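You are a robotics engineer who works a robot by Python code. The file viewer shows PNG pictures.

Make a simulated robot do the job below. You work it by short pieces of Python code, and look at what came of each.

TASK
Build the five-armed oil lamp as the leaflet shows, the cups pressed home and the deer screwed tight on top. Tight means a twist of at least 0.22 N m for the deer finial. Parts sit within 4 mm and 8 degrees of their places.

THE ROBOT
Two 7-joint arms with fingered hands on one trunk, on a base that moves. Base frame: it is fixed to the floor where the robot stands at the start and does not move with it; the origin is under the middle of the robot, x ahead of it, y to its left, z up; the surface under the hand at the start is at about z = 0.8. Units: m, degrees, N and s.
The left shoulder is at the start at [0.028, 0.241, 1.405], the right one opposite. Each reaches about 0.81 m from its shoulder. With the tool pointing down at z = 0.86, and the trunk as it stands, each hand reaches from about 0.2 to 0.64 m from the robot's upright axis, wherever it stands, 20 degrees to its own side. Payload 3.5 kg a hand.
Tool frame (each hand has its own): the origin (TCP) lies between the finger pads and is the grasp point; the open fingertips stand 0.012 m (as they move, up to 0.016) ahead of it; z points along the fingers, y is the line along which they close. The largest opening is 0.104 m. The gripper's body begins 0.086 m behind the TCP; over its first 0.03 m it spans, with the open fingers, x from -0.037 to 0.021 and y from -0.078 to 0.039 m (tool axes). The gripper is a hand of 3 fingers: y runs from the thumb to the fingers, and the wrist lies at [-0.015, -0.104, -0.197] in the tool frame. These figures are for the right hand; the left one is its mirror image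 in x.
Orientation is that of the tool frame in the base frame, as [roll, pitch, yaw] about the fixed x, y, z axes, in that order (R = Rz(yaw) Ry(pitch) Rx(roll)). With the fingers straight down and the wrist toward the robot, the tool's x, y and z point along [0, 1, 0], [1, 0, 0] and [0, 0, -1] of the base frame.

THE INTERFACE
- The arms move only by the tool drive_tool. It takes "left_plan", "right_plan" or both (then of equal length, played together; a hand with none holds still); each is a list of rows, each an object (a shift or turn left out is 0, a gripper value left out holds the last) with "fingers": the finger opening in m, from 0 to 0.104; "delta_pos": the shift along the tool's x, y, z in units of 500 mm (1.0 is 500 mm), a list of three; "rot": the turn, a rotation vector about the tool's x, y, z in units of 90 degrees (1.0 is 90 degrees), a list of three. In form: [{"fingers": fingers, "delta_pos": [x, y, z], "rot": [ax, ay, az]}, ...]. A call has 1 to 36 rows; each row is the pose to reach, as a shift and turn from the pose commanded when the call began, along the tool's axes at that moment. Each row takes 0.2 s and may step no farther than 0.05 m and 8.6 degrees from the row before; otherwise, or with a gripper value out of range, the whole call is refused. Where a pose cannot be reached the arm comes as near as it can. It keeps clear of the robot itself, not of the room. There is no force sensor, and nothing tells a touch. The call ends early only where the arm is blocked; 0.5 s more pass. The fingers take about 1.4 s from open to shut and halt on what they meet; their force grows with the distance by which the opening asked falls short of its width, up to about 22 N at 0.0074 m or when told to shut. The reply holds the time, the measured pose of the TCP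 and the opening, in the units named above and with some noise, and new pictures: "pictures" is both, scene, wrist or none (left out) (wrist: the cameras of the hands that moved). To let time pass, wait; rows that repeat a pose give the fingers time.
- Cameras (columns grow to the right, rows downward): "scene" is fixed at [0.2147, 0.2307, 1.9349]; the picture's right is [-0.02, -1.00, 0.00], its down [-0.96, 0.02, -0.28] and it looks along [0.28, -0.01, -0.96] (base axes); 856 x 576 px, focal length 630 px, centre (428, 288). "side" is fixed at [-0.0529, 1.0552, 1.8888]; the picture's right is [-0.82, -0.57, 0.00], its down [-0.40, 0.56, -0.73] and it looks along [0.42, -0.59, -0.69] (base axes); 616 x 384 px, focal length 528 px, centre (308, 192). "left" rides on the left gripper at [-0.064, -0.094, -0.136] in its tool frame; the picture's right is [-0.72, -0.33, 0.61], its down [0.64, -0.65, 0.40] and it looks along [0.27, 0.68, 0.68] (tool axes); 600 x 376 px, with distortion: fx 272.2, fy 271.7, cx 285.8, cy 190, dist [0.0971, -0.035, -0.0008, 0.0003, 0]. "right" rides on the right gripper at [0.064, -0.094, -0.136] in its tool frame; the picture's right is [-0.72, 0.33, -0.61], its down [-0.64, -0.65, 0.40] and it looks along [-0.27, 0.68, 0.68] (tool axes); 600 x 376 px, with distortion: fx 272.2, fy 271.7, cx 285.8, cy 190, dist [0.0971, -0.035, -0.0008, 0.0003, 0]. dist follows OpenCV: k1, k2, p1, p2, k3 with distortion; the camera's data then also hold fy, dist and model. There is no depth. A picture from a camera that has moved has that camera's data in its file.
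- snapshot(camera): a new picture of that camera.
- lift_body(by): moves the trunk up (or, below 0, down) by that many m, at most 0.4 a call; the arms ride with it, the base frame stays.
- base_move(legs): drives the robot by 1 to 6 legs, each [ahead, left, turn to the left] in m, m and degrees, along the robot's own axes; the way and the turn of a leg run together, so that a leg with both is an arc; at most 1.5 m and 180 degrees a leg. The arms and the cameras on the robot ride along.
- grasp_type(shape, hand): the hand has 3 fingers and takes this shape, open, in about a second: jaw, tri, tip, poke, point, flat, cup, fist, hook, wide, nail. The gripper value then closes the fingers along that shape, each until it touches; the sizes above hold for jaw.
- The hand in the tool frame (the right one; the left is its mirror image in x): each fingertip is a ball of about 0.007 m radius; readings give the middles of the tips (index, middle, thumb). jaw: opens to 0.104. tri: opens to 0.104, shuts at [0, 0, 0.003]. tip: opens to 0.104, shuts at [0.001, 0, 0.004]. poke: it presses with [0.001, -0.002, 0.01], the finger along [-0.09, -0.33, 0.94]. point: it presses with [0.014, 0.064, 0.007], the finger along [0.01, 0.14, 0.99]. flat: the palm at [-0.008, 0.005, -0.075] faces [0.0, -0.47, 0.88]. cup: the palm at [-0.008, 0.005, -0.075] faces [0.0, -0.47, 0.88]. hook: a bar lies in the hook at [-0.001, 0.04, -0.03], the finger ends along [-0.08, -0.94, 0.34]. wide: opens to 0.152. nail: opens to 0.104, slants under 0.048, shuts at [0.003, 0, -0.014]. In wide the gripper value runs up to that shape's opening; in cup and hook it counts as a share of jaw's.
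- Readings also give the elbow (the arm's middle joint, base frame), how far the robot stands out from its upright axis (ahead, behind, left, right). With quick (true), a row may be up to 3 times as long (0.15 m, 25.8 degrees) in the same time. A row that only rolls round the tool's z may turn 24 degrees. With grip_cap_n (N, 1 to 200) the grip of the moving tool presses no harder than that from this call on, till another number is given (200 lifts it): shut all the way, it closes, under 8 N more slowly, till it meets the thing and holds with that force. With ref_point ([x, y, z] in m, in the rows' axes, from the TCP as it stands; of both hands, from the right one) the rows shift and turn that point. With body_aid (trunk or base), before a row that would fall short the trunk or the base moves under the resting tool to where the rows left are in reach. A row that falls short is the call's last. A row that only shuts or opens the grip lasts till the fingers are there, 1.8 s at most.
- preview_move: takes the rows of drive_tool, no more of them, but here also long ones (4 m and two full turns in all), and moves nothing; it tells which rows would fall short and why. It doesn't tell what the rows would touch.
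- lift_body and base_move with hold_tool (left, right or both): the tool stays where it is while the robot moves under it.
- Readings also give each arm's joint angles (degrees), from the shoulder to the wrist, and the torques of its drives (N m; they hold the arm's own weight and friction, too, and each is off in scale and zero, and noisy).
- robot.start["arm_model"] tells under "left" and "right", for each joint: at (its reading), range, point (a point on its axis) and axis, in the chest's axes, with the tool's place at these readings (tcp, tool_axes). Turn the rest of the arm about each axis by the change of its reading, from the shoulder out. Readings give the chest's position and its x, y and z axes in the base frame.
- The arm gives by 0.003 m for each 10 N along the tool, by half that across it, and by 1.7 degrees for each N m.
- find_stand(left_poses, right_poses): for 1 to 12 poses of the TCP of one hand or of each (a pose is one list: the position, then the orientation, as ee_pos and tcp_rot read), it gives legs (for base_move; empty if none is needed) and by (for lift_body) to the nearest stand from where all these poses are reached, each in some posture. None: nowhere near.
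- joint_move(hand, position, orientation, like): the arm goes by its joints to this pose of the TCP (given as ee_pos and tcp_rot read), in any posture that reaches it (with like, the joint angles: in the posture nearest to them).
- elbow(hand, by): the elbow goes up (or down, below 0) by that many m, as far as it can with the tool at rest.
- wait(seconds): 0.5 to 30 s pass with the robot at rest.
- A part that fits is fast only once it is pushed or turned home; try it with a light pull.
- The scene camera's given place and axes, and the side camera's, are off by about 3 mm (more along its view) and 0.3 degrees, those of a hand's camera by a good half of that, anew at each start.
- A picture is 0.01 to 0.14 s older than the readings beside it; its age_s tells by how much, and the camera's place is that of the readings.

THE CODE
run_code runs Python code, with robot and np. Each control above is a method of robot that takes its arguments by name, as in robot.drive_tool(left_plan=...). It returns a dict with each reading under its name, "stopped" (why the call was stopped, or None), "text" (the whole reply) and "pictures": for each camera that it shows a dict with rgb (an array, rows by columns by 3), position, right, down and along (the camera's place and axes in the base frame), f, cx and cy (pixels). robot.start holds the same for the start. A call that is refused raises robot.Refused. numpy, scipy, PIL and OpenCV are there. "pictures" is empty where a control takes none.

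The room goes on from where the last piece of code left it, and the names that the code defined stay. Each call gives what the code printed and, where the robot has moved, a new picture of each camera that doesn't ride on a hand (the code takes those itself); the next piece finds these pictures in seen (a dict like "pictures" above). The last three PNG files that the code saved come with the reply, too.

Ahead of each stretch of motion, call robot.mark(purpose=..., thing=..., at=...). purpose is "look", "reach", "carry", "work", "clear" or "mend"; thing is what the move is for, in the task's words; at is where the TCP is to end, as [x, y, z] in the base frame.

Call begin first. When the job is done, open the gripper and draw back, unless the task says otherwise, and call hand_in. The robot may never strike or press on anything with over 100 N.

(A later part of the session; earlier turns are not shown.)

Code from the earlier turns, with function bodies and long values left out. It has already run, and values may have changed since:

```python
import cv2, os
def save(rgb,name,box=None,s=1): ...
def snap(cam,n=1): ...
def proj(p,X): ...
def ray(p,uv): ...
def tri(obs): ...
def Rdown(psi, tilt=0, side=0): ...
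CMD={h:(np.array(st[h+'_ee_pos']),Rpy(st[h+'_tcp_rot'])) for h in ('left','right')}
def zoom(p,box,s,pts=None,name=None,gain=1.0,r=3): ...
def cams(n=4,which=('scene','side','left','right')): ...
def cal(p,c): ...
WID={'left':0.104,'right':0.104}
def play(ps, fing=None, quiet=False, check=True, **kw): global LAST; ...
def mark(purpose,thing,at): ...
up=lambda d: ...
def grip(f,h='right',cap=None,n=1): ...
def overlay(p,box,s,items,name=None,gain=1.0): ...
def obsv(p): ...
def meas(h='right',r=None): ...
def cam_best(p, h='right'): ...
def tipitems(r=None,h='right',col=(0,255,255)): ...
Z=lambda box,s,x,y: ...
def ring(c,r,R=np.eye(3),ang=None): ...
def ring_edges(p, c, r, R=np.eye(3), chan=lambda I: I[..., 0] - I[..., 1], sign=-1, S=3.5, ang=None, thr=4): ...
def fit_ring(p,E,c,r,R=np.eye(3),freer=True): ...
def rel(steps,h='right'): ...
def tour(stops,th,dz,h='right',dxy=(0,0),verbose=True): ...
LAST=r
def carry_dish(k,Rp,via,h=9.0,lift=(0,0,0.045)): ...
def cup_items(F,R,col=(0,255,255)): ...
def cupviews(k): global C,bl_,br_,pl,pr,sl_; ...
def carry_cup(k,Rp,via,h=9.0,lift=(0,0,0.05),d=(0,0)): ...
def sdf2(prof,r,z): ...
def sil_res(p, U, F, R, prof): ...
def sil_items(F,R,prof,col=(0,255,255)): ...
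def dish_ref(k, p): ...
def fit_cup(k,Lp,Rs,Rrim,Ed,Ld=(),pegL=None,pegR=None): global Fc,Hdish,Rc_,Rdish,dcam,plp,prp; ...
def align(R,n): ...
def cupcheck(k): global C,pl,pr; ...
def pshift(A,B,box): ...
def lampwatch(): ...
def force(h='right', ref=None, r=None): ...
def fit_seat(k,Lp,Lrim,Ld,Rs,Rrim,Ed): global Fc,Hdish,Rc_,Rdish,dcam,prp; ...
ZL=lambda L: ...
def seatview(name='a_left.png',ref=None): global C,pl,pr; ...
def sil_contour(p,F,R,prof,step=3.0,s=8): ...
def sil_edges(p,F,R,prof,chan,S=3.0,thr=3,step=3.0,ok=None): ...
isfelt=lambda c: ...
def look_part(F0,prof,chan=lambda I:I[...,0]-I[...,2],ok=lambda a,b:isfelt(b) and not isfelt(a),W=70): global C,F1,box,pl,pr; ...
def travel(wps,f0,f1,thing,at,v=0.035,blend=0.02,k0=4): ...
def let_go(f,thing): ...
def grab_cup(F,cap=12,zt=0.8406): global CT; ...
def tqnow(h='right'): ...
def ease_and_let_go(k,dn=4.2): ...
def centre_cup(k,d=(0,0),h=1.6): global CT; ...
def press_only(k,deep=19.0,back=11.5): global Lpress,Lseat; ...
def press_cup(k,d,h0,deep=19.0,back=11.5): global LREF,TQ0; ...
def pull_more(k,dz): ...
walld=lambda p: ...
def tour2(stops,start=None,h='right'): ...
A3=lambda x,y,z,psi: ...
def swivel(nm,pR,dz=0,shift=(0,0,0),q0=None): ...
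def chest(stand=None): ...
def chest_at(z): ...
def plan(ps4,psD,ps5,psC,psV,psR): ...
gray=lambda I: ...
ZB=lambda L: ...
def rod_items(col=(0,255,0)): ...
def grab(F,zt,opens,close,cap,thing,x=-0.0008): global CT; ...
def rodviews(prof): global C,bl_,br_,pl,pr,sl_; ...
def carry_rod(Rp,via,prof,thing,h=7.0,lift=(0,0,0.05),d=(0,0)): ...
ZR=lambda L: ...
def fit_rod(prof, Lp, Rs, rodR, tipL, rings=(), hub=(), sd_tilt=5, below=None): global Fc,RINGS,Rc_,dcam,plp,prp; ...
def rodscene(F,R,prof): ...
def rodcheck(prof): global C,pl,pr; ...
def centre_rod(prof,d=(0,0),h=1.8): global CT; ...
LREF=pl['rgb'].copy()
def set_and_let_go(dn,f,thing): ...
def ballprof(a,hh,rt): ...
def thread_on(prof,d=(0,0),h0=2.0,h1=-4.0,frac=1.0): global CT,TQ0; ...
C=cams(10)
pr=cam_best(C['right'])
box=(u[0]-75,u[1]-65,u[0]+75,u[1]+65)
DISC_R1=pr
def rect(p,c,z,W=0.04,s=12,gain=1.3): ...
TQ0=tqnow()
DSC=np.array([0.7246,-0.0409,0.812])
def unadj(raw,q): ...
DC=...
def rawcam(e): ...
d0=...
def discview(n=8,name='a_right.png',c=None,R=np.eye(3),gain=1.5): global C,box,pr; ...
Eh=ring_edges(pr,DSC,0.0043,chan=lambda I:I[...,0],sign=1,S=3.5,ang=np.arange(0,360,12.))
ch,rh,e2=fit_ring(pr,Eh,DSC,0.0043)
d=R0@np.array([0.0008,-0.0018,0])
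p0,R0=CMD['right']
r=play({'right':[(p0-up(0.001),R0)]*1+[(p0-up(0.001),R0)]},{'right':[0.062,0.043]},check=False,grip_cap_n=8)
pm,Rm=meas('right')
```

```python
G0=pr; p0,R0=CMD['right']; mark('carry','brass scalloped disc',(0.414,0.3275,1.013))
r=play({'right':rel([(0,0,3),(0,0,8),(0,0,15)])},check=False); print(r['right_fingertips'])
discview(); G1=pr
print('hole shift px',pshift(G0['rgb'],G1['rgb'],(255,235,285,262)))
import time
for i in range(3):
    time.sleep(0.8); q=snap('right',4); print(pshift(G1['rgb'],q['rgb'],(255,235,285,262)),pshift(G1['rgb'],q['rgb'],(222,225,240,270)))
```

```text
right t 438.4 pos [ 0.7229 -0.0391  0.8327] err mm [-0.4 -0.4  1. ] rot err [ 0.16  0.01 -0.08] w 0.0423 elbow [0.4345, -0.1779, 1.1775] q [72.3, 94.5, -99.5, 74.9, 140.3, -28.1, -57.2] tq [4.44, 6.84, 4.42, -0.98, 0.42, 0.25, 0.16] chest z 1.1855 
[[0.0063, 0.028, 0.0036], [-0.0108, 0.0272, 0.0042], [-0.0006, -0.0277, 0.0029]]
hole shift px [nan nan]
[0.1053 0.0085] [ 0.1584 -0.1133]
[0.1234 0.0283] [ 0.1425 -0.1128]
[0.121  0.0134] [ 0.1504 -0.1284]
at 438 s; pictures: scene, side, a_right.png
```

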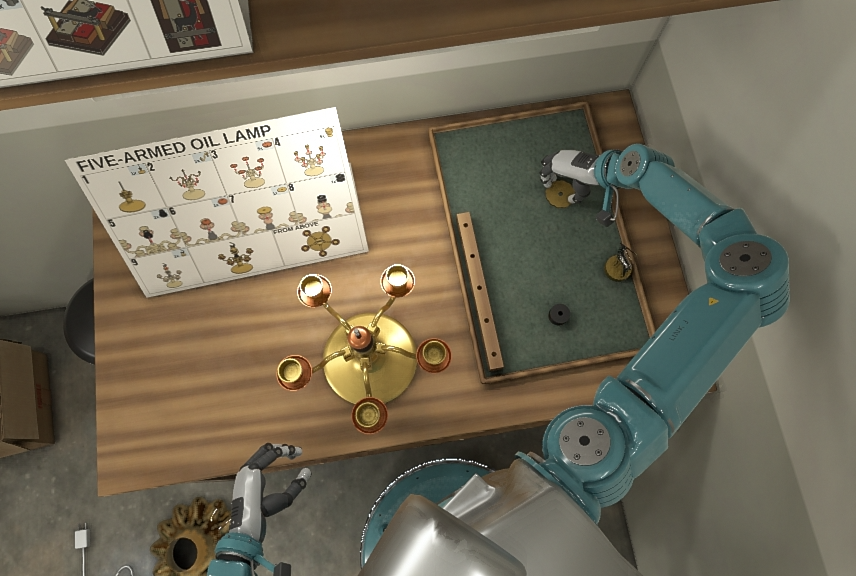

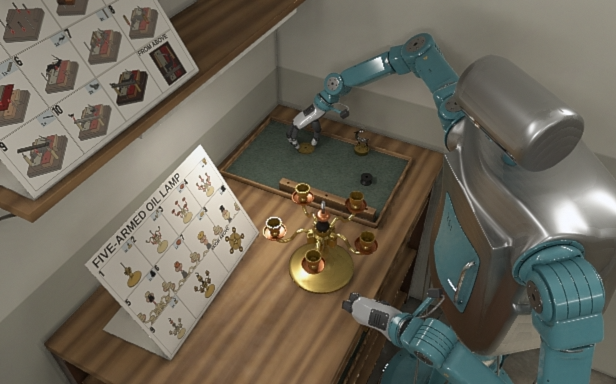

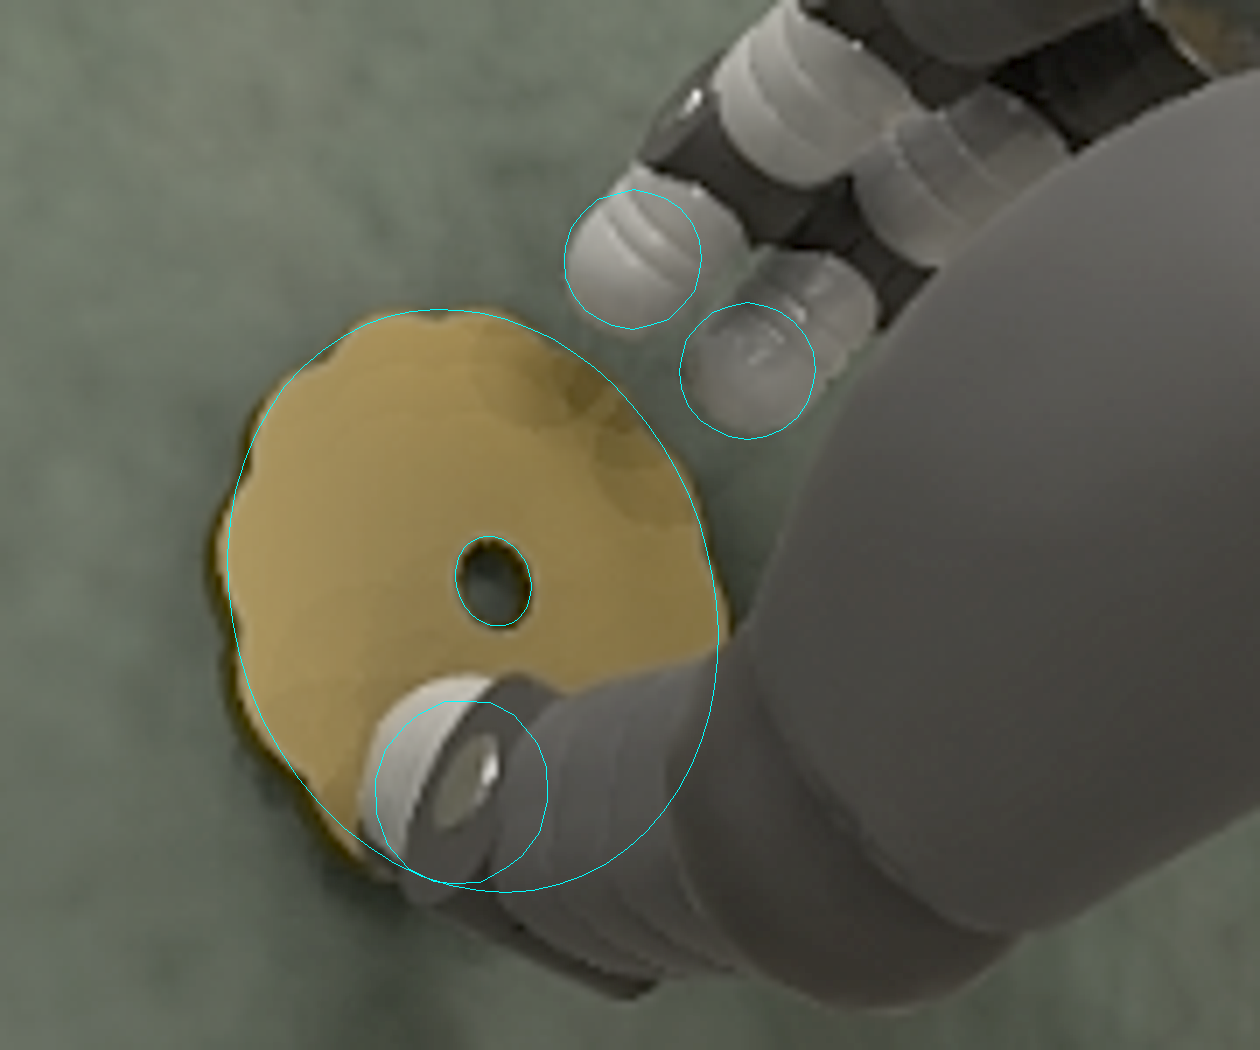

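```python
C=cams(10)
save(np.hstack([C['left']['rgb'],C['right']['rgb']]),'a_both.png')
print(type(LREF), LAST['left_fingertips'])
im=LREF if isinstance(LREF,np.ndarray) else LREF['rgb']
save(zoom({'rgb':im},(340,0,520,130),8,gain=1.5),'a_left.png')
print(robot.start['text'][:3000])
```

```text
<class 'numpy.ndarray'> [[-0.0056, 0.0174, 0.0037], [0.0112, 0.017, 0.0038], [0.0015, -0.0181, 0.0032]]
time: 0.0
left_ee_pos: [0.4388, 0.2332, 1.117]
left_tcp_rot: [179.9, 0.0, 90.0]
left_width: 0.1039
left_shape: jaw
left_fingertips: [[-0.0063, 0.0579, 0.0031], [0.0118, 0.0585, 0.004], [-0.0004, -0.0586, 0.0019]]
left_joint angles: [17.1, 16.3, -8.7, 125.2, 12.0, -101.0, 16.6]
left_joint torques: [8.25, 1.92, 1.5, 3.97, -0.13, 0.5, -0.02]
left_elbow: [0.1342, 0.3205, 1.1342]
right_ee_pos: [0.3834, -0.1423, 1.1476]
right_tcp_rot: [-180.0, 0.1, 90.0]
right_width: 0.1034
right_shape: jaw
right_fingertips: [[0.0055, 0.058, 0.0032], [-0.0116, 0.0594, 0.0041], [0.0002, -0.0593, 0.002]]
right_joint angles: [14.3, -5.1, -17.2, 136.1, -12.5, -113.8, 8.8]
right_joint torques: [7.04, -2.82, 0.14, 4.12, 0.08, 0.67, 0.18]
right_elbow: [0.1229, -0.2068, 1.1207]
trunk travel left (down, up): [-0.499, 0.255]
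robot x, y, heading: [0.0049, -0.0002, 0.1]
stands out: [0.515, 0.24, 0.381, 0.298]
chest position: [0.0079, -0.0011, 1.4052]
chest axes: [[0.9997, 0.0, -0.0229], [0.0, 1.0, 0.0], [0.0229, 0.0, 0.9997]]
at 438 s; pictures: a_both.png, a_left.png
```

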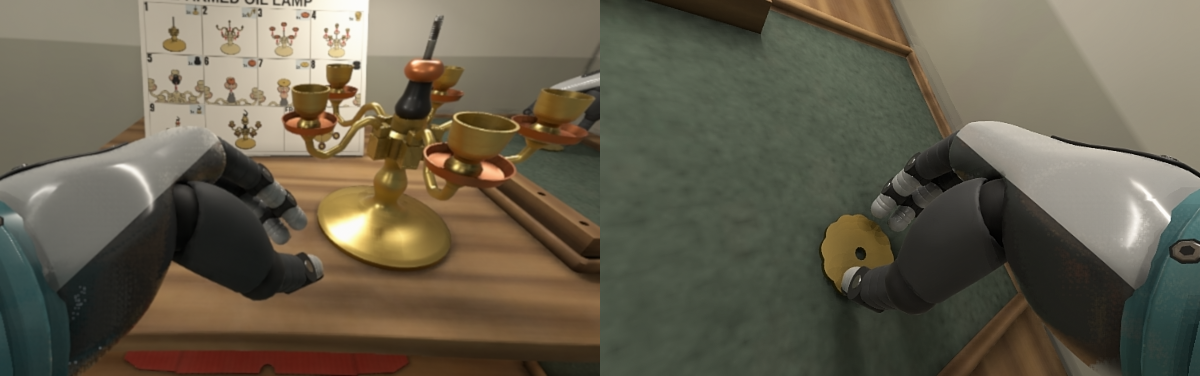

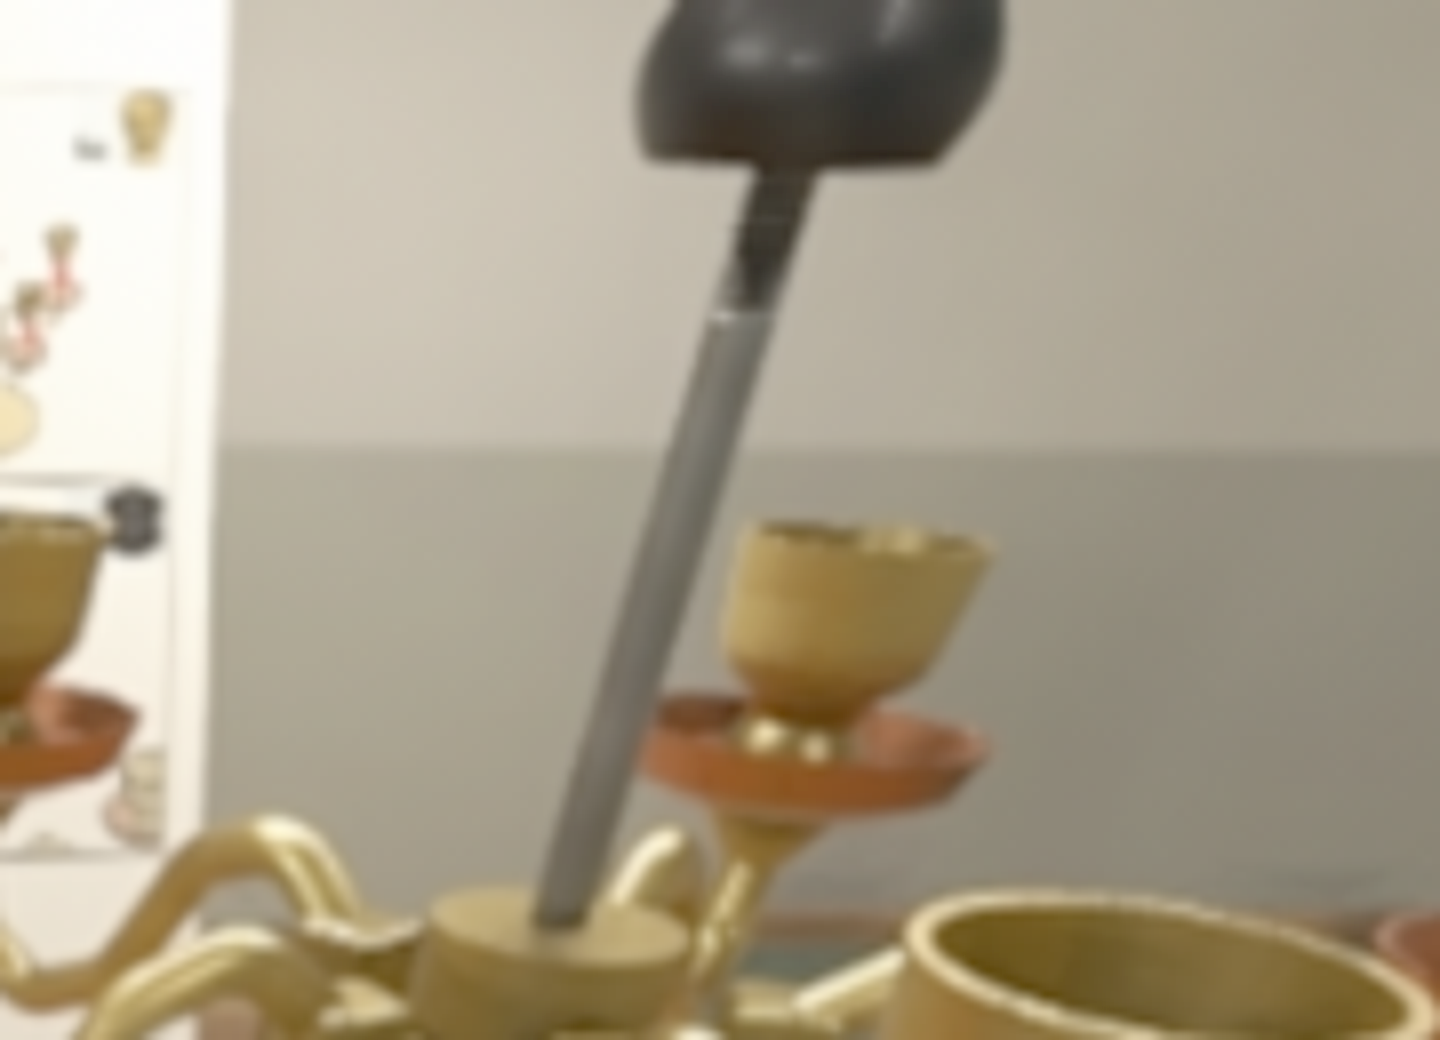

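```python
mark('mend','brass scalloped disc',(0.724,-0.041,0.82))
r=robot.grasp_type(shape='nail',hand='right'); LAST=r; WID['right']=0.104; print(r['right_fingertips'],r['right_width'],r['right_ee_pos'])
r=grip(0.064); discview(gain=1.8)
Eh=ring_edges(pr,DSC,0.0043,chan=lambda I:I[...,0],sign=1,S=3.5,ang=np.arange(0,360,12.)); ch,rh,e2=fit_ring(pr,Eh,DSC,0.0043); print(ch,rh,e2); pm,Rm=meas('right'); print((Rm.T@(ch-pm)*1000).round(1))
```

```text
[[-0.0001, 0.0561, 0.0027], [-0.0088, -0.0043, -0.043], [-0.0005, -0.0583, 0.0025]] 0.0967 [0.7236, -0.0389, 0.8318]
right t 441.0 pos [ 0.7229 -0.0394  0.8325] err mm [-0.4 -0.7  0.9] rot err [ 0.12  0.04 -0.08] w 0.0646 elbow [0.4345, -0.1779, 1.1775] q [72.3, 94.5, -99.6, 74.8, 140.4, -28.1, -57.2] tq [4.0, 7.01, 4.51, -0.72, 0.34, 0.29, 0.2] chest z 1.1855 
tips [[0.0004, 0.0356, -0.002], [-0.0087, -0.0046, -0.0486], [0.0002, -0.0383, -0.0011]]
[ 0.7247 -0.0413  0.812 ] 0.00436597640697052 0.0469736303172299
[-2.7 -0.3 20.5]
at 441 s; pictures: scene, side, a_right.png
```

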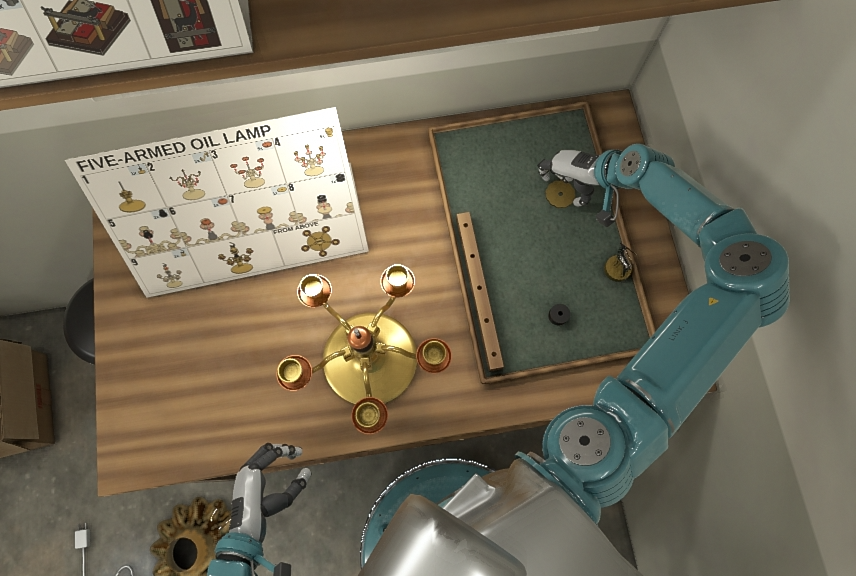

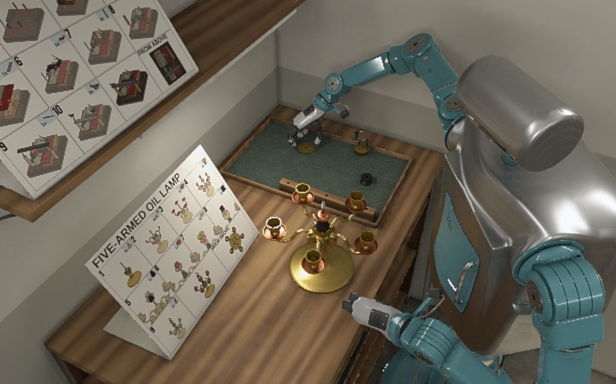

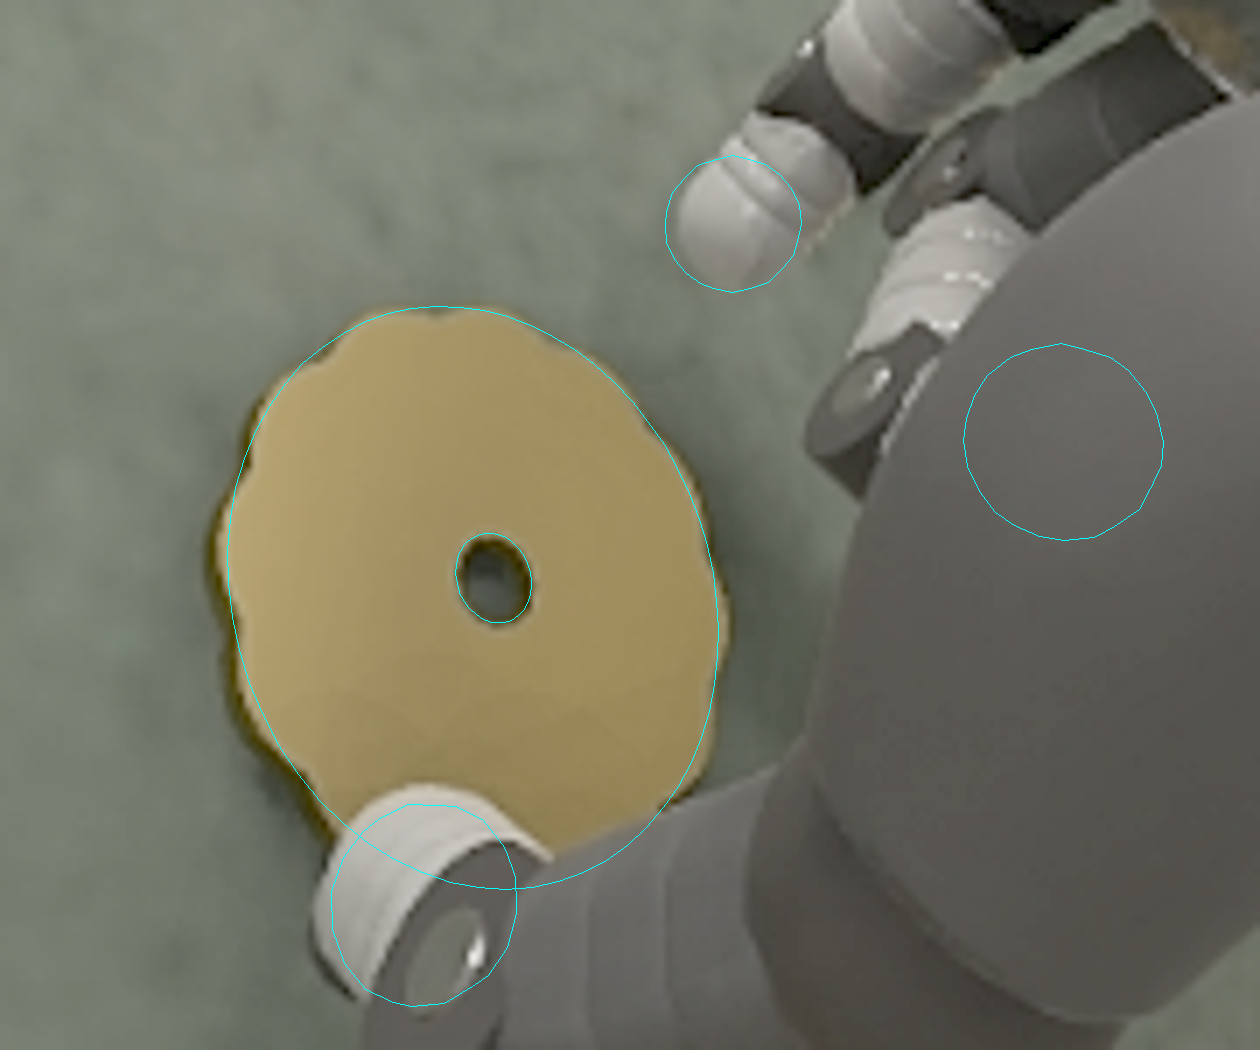

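```python
N64=pr; NT={64:np.array(LAST['right_fingertips'])}
r=grip(0.054); NT[54]=np.array(r['right_fingertips']); discview(gain=1.8); N54=pr
save(np.hstack([zoom(q,(215,170,335,340),7,gain=2) for q in (N64,N54)]),'a_right.png')
```

```text
right t 442.0 pos [ 0.7229 -0.0393  0.8325] err mm [-0.4 -0.7  0.8] rot err [ 0.12  0.04 -0.08] w 0.0551 elbow [0.4345, -0.1779, 1.1775] q [72.3, 94.5, -99.6, 74.8, 140.4, -28.1, -57.2] tq [3.94, 7.02, 4.49, -0.72, 0.34, 0.27, 0.19] chest z 1.1855 
tips [[-0.0002, 0.0315, -0.0094], [-0.0087, -0.0046, -0.0486], [-0.0001, -0.0327, -0.009]]
at 442 s; pictures: scene, side, a_right.png
```

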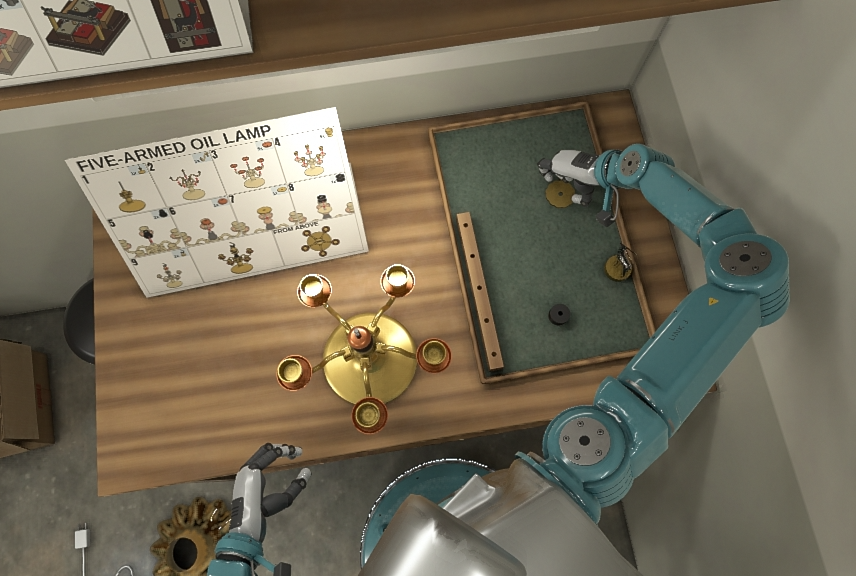

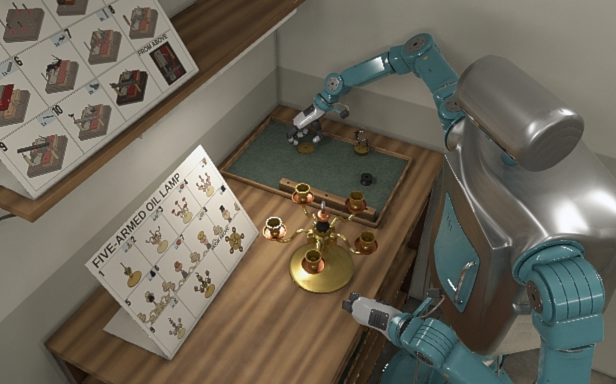

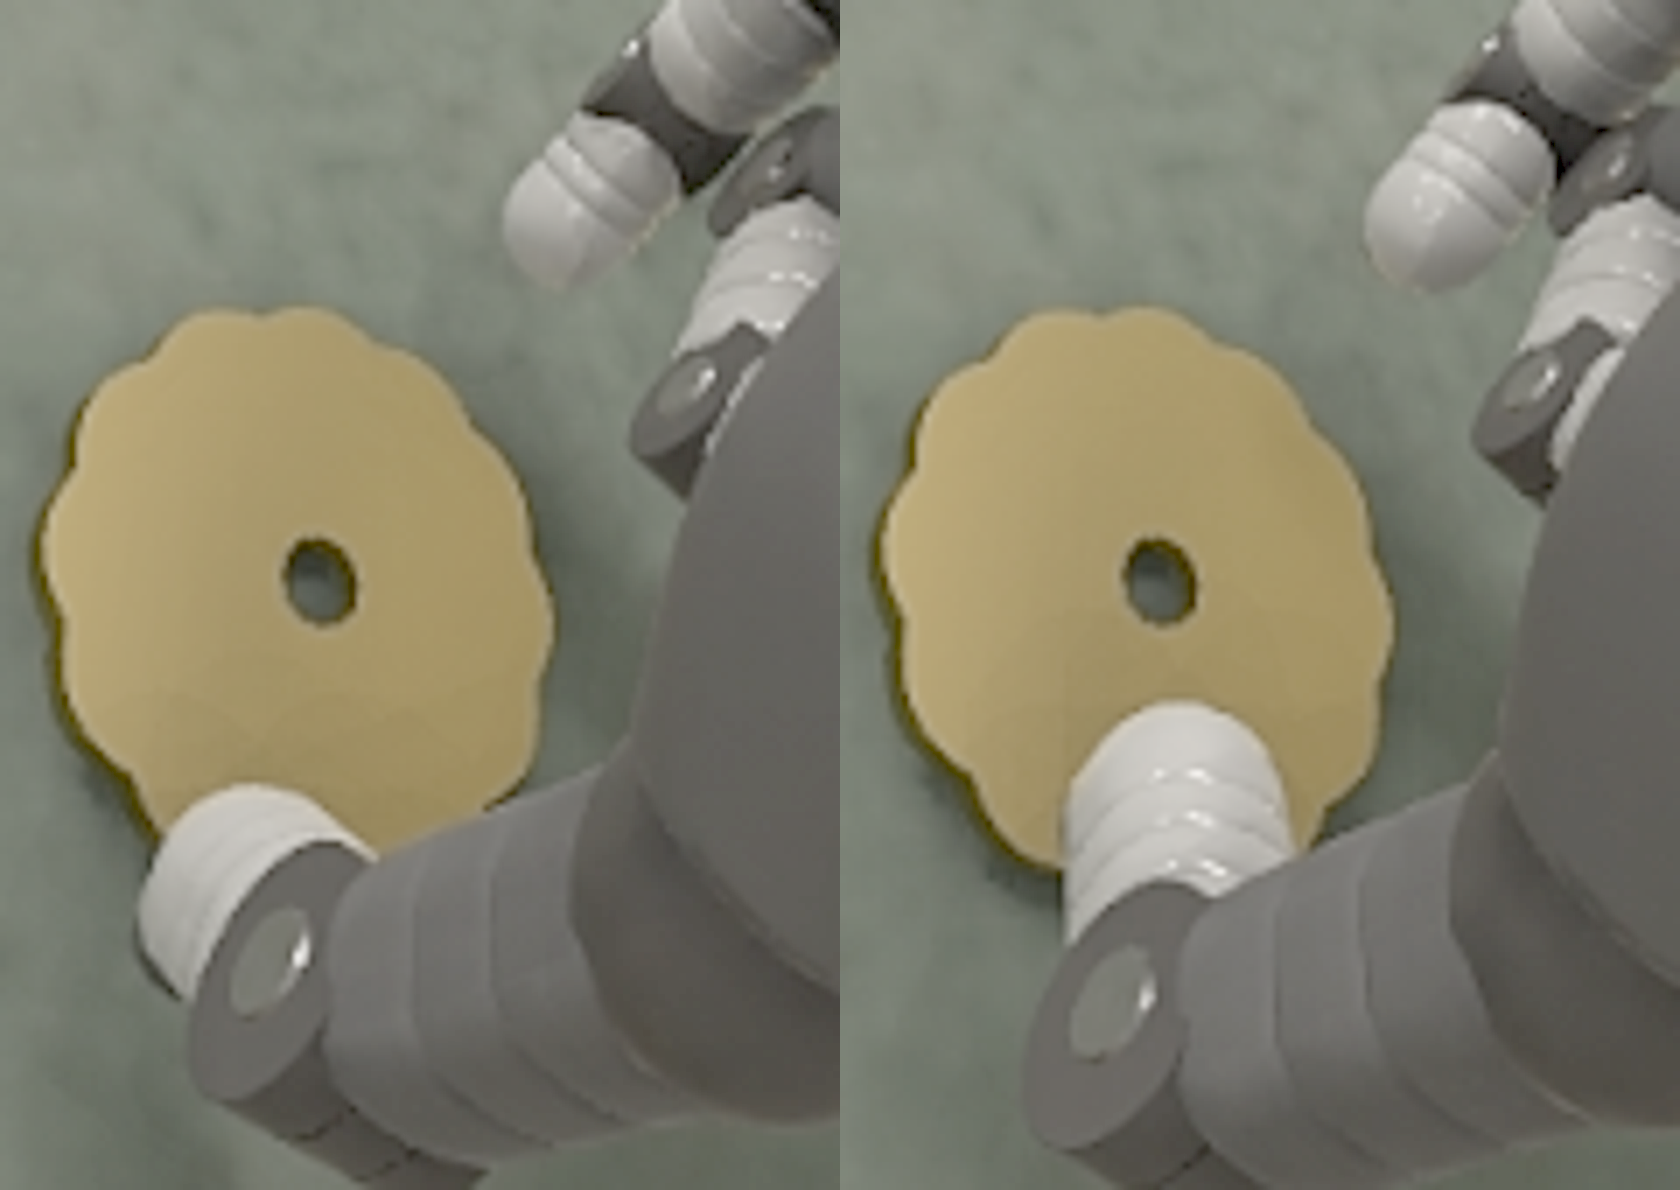

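```python
pm,Rm=meas('right')
def intool(p,u,x):
    o=Rm.T@(p['position']-pm); v=Rm.T@ray(p,u); t=(x-o[0])/v[0]; return (o+t*v)*1000
b=(215,170,335,340)
for nm,p,uj,ui,T in [('64',N64,Z(b,7,271,962),Z(b,7,633,48),NT[64]),('54',N54,Z(b,7,1112-840,1000),Z(b,7,1491-840,44),NT[54])]:
    for x in (0.006,0.008):
        jt=intool(p,uj,x); ji=intool(p,ui,x-0.001); dt=T[2]*1000-jt; di=T[0]*1000-ji
        print(nm,x,'thumb joint',jt.round(1),'len %.1f slant %.0f'%(np.hypot(dt[1],dt[2]),np.degrees(np.arctan2(dt[1],dt[2]))),'index joint',ji.round(1),'len %.1f slant %.0f'%(np.hypot(di[1],di[2]),np.degrees(np.arctan2(-di[1],di[2]))))
C=cams(16,('left','side','scene'))
u=proj(obsv(C['left']),pm)[0].astype(int); print(u)
u2=proj(cal(C['scene'],'scene'),pm)[0].astype(int)
save(np.hstack([zoom(C['left'],(u[0]-40,u[1]-40,u[0]+40,u[1]+30),11,gain=1.6),zoom(C['scene'],(u2[0]-40,u2[1]-40,u2[0]+40,u2[1]+30),11,gain=1.6)]),'a_left.png')
```

```text
64 0.006 thumb joint [  6.  -48.6 -20.2] len 21.7 slant 28 index joint [  5.   53.5 -11. ] len 20.0 slant 63
64 0.008 thumb joint [  8.  -50.2 -24.3] len 26.1 slant 27 index joint [  7.   48.3 -15.3] len 18.4 slant 44
54 0.006 thumb joint [  6.  -51.2 -22.3] len 22.8 slant 54 index joint [  5.   51.7 -14.4] len 20.8 slant 76
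54 0.008 thumb joint [  8.  -52.8 -26.3] len 26.5 slant 49 index joint [  7.   46.6 -18.6] len 17.7 slant 59
[549 135]
at 442 s; pictures: a_left.png
```

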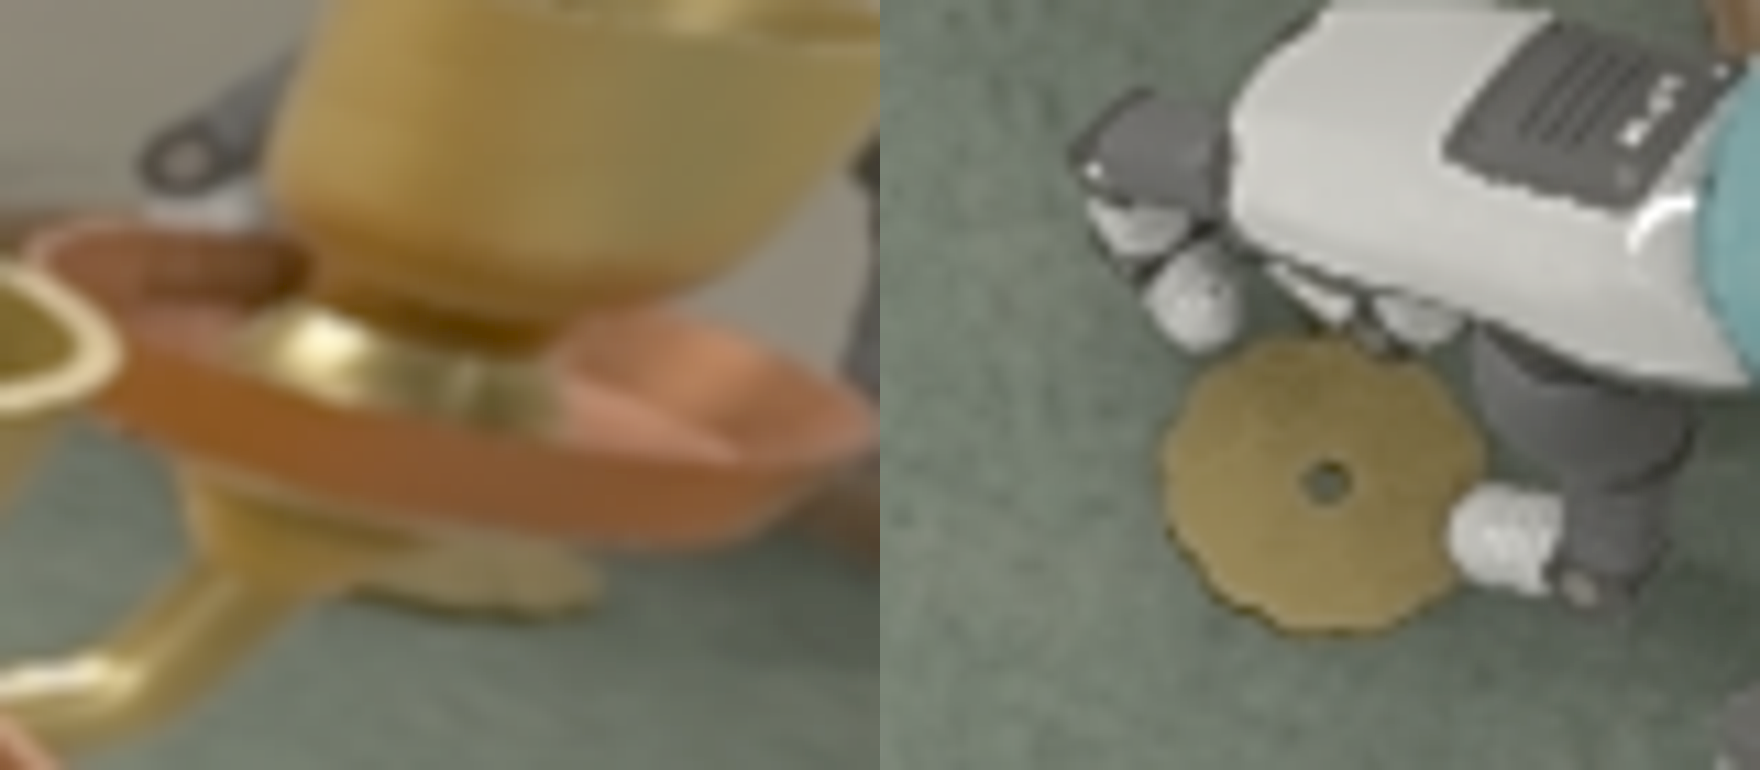

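```python
DSC=np.array([0.7247,-0.0412,0.812]); p0,R0=CMD['right']; pm,Rm=meas('right'); R1=Rdown(60)
im=np.ascontiguousarray(rect(N64,DSC,0.812)); 
for t in (30,60,210,240): cv2.line(im,(480,480),(int(480-400*np.sin(np.radians(t))),int(480-400*np.cos(np.radians(t)))),(0,255,255),1)
save(im,'a_disc.png')
tg=np.r_[(DSC-R1@np.array([0,-0.0006,0]))[:2],0.8165]; p1=tg+np.array([0,0,-0.0005])
mark('mend','brass scalloped disc',np.r_[tg[:2],0.808])
r=play({'right':[(np.r_[(p0+0.6*(p1-p0))[:2],p1[2]+0.012],Rdown(54)),(p1+up(0.006),R1),(p1+up(0.002),R1),(p1,R1)]},{'right':[0.060]*4},check=False)
TQ0=tqnow(); print(r['right_fingertips']); discview(gain=1.8)
def hole(c,R=np.eye(3),S=3.5):
    Eh=ring_edges(pr,c,0.0043,R,chan=lambda I:I[...,0],sign=1,S=S,ang=np.arange(0,360,12.)); ch,rh,e2=fit_ring(pr,Eh,c,0.0043,R); pm,Rm=meas('right'); print('hole',ch,round(rh*1000,2),round(e2,2),'in tool',(Rm.T@(ch-pm)*1000).round(1)); return ch
ch=hole(DSC)
```

```text
right t 443.1 pos [ 0.7246 -0.0417  0.8173] err mm [-0.4 -1.1  1.3] rot err [ 0.19  0.06 -0.16] w 0.0602 elbow [0.4467, -0.1618, 1.1616] q [71.9, 88.8, -102.6, 63.1, 156.0, -38.9, -81.4] tq [4.29, 7.02, 4.01, -1.1, 0.42, 0.12, 0.17] chest z 1.1855 
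[[0.0001, 0.0375, -0.0053], [-0.0092, -0.0047, -0.0469], [0.0007, -0.0378, -0.0056]]
hole [ 0.725  -0.0409  0.812 ] 4.38 0.04 in tool [-0.   0.9  5.3]
at 443 s; pictures: scene, side, a_disc.png, a_right.png
```

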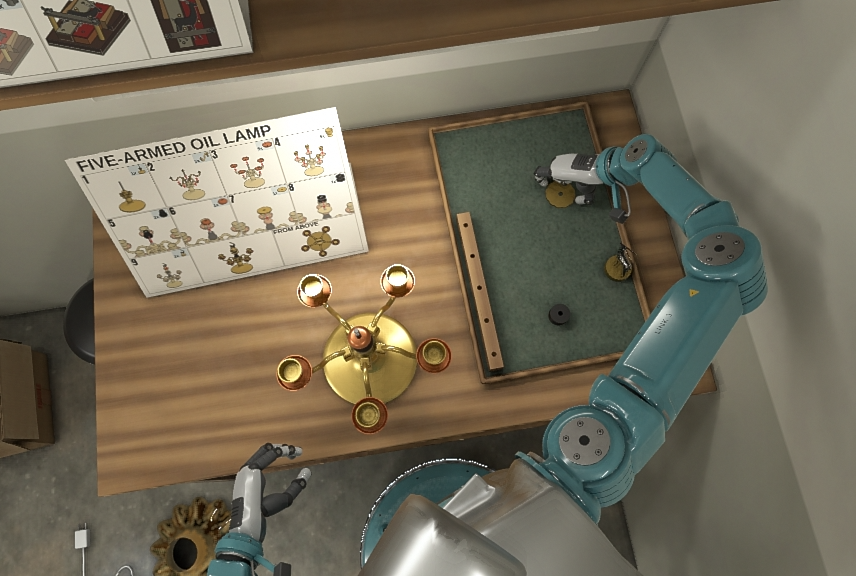

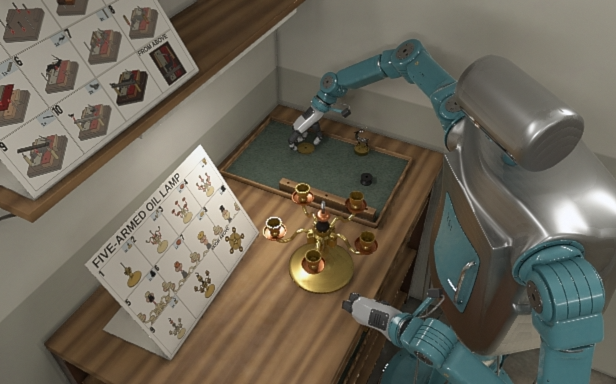

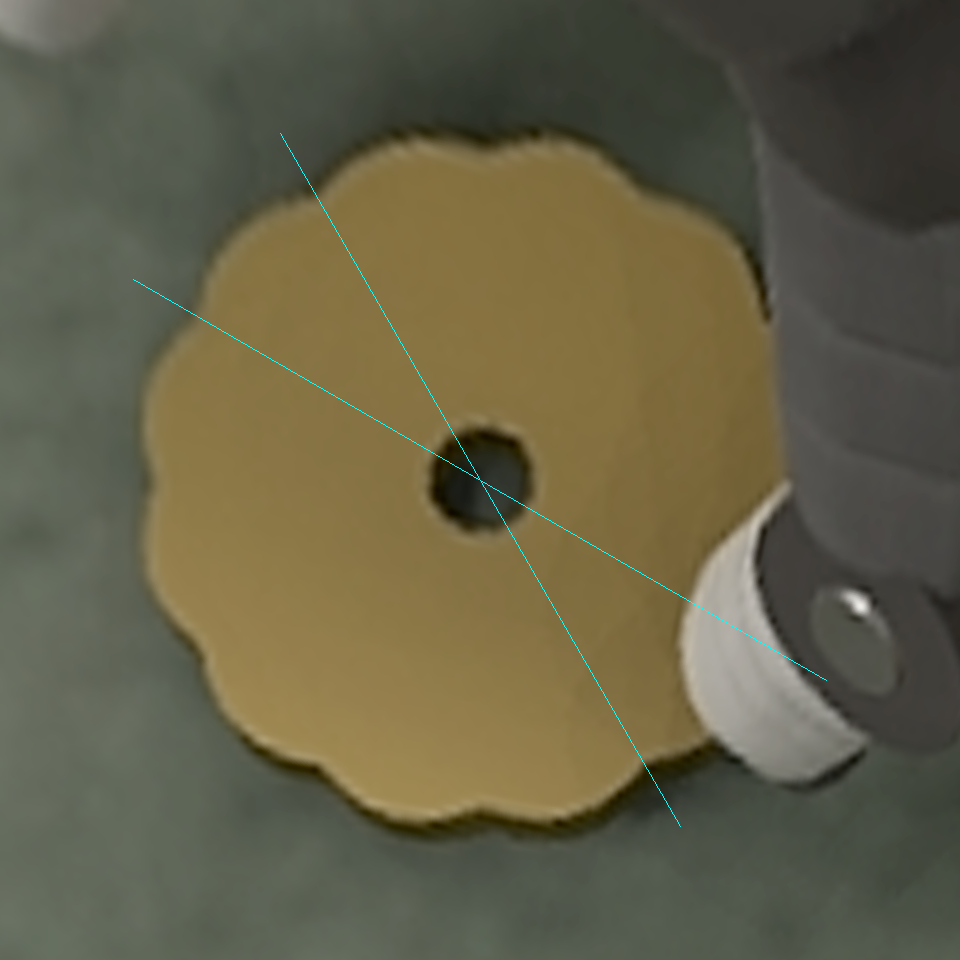

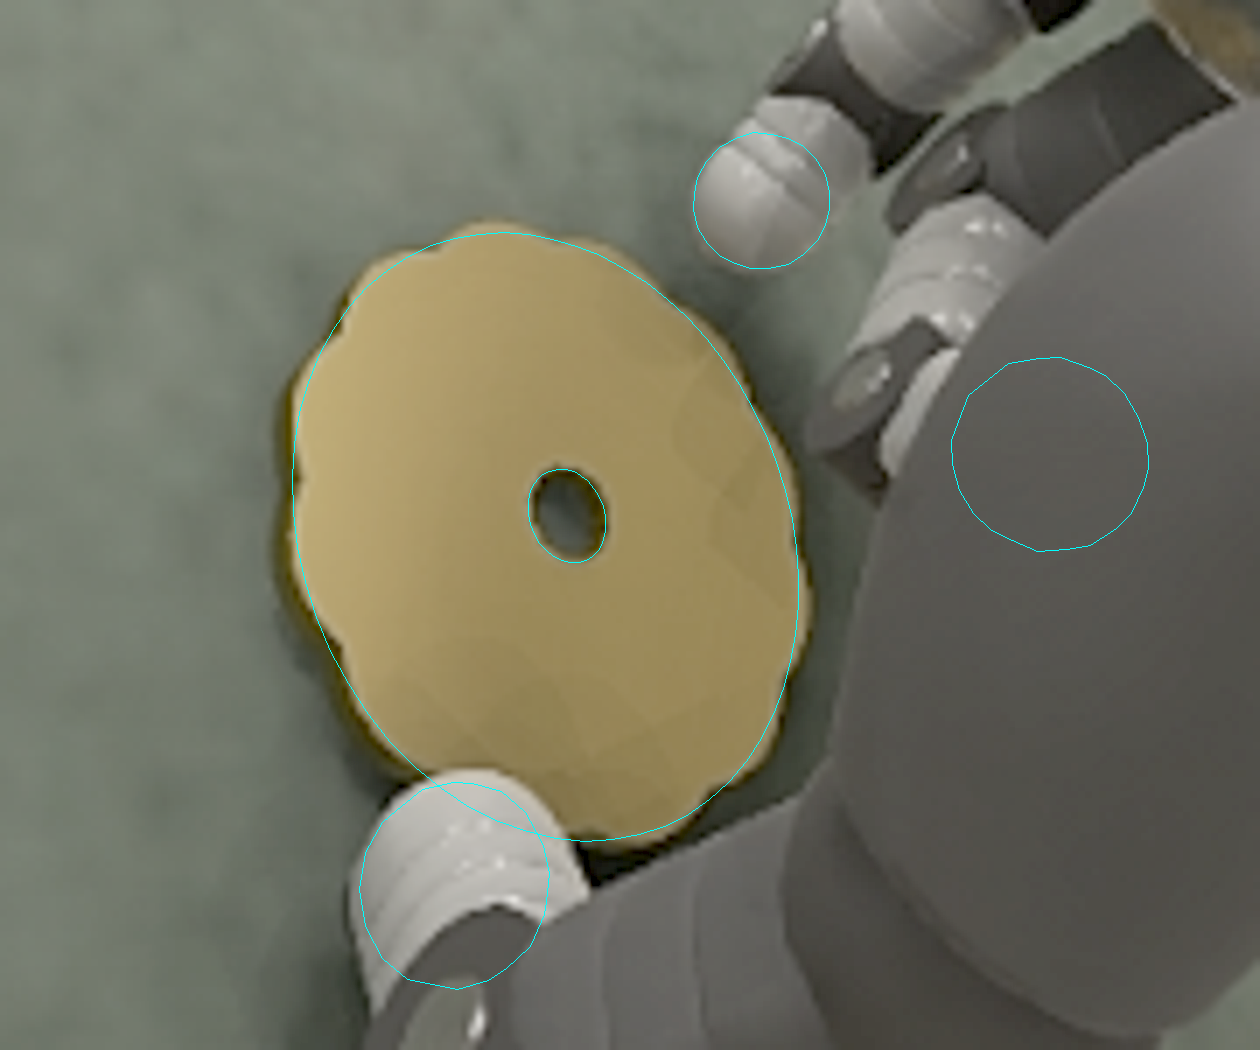

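```python
p0,R0=CMD['right']; d=R0@np.array([0,0.0008,0])
r=play({'right':[(np.r_[(p0+d)[:2],z],R0) for z in (0.8140,0.8110,0.8080)]},{'right':[0.056]*3},check=False)
print('force',force(ref=TQ0)[0],r['right_fingertips']); discview(gain=1.8); ch=hole(DSC)
```

```text
right t 444.2 pos [ 0.7253 -0.0422  0.8108] err mm [-0.1 -2.3  2.8] rot err [ 0.06  0.1  -0.35] w 0.0574 elbow [0.4542, -0.1558, 1.1609] q [71.0, 87.9, -102.9, 62.2, 157.5, -38.5, -82.5] tq [3.69, 5.47, 3.31, -0.78, 0.46, 0.13, 0.14] chest z 1.1855 
force [ 0.6  1.2 -3.5] [[0.0003, 0.0308, -0.0072], [-0.0088, -0.0037, -0.0535], [0.0001, -0.0342, -0.0065]]
hole [ 0.7243 -0.0424  0.812 ] 4.35 0.05 in tool [ 0.7 -0.6 -1.2]
at 444 s; pictures: scene, side, a_right.png
```

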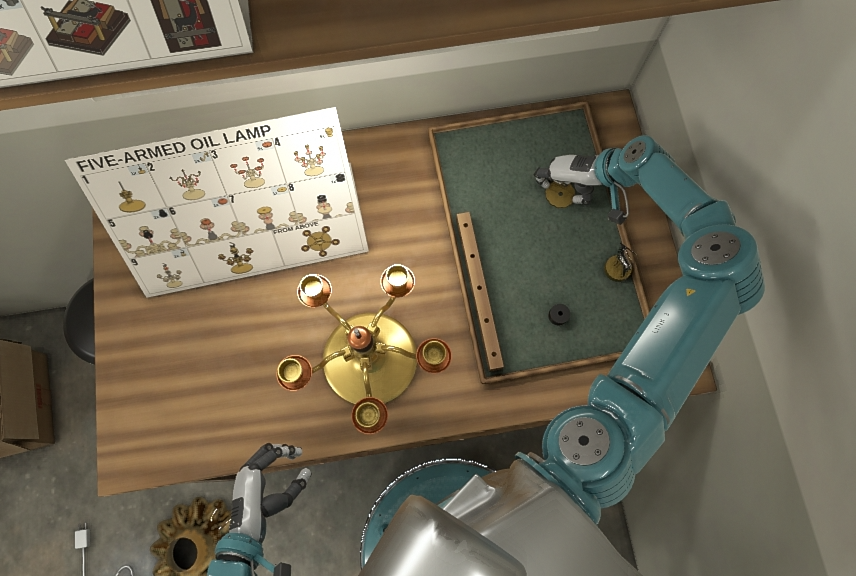

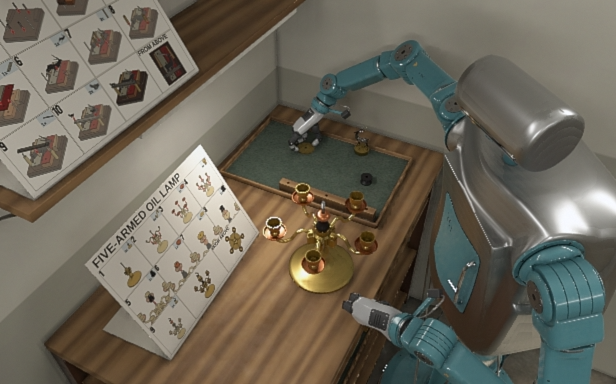

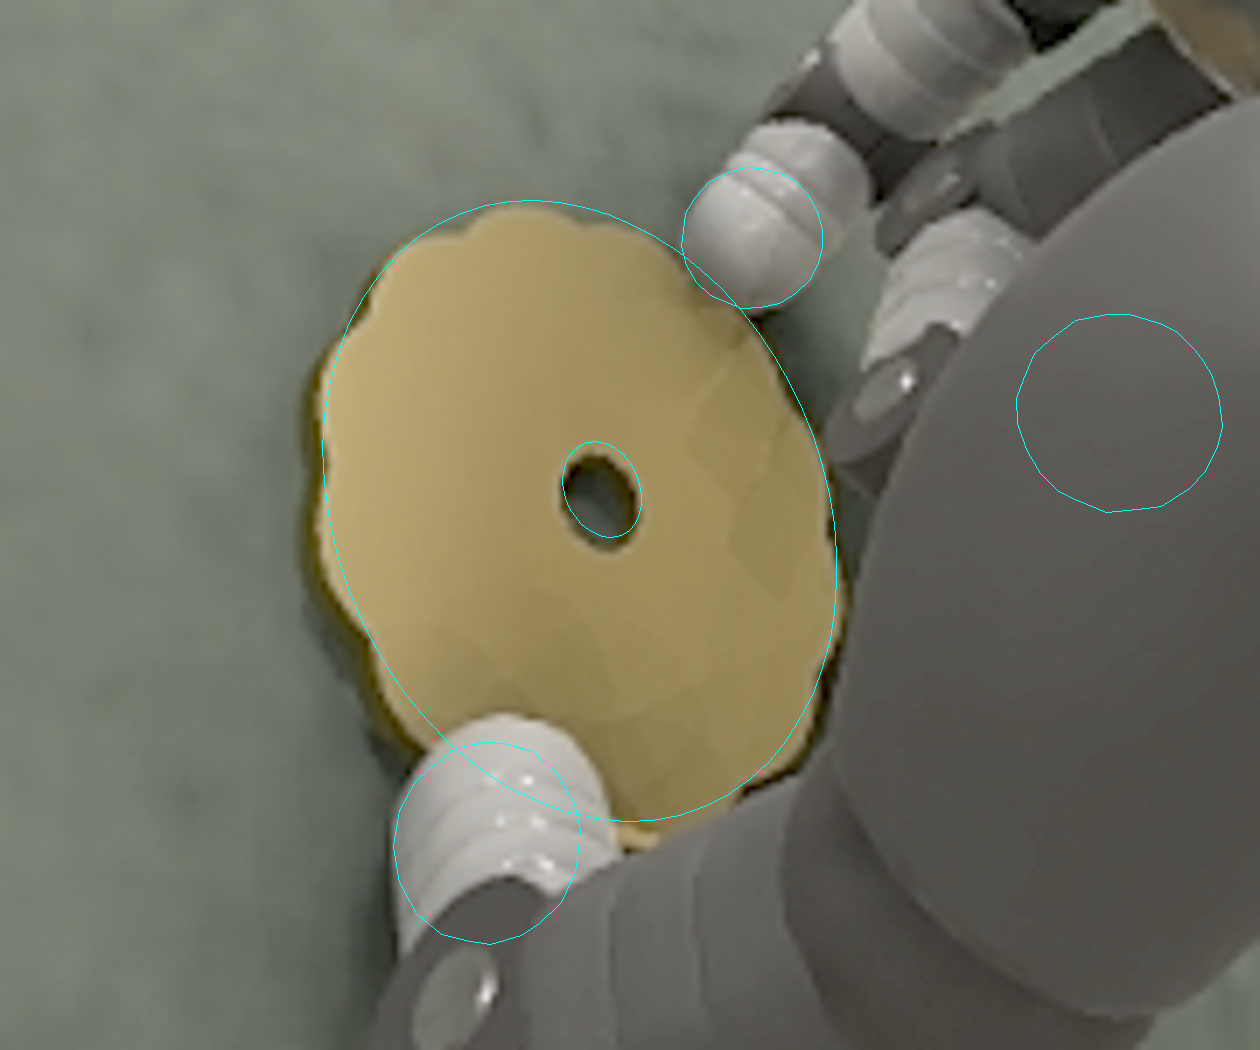

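```python
p0,R0=CMD['right']
r=play({'right':[(np.r_[p0[:2],z],R0) for z in (0.8060,0.8045,0.8040)]},{'right':[0.056,0.050,0.050]},check=False,grip_cap_n=8)
print('force',force(ref=TQ0)[0],r['right_fingertips']); discview(gain=1.8); ch=hole(DSC); N50=pr
```

```text
right t 445.3 pos [ 0.726  -0.0411  0.8078] err mm [ 0.6 -1.1  3.8] rot err [ 0.06  0.01 -0.3 ] w 0.0543 elbow [0.4536, -0.1551, 1.1582] q [70.5, 87.4, -103.0, 61.5, 158.5, -38.4, -83.4] tq [3.09, 4.62, 2.79, -0.13, 0.33, 0.2, 0.11] chest z 1.1855 
force [ 1.4  2.2 -7.1] [[0.0016, 0.031, -0.0095], [-0.009, -0.0046, -0.0541], [-0.0004, -0.034, -0.0102]]
hole [ 0.7247 -0.0412  0.812 ] 4.4 0.07 in tool [ 1.  -0.8 -4.2]
at 445 s; pictures: scene, side, a_right.png
```

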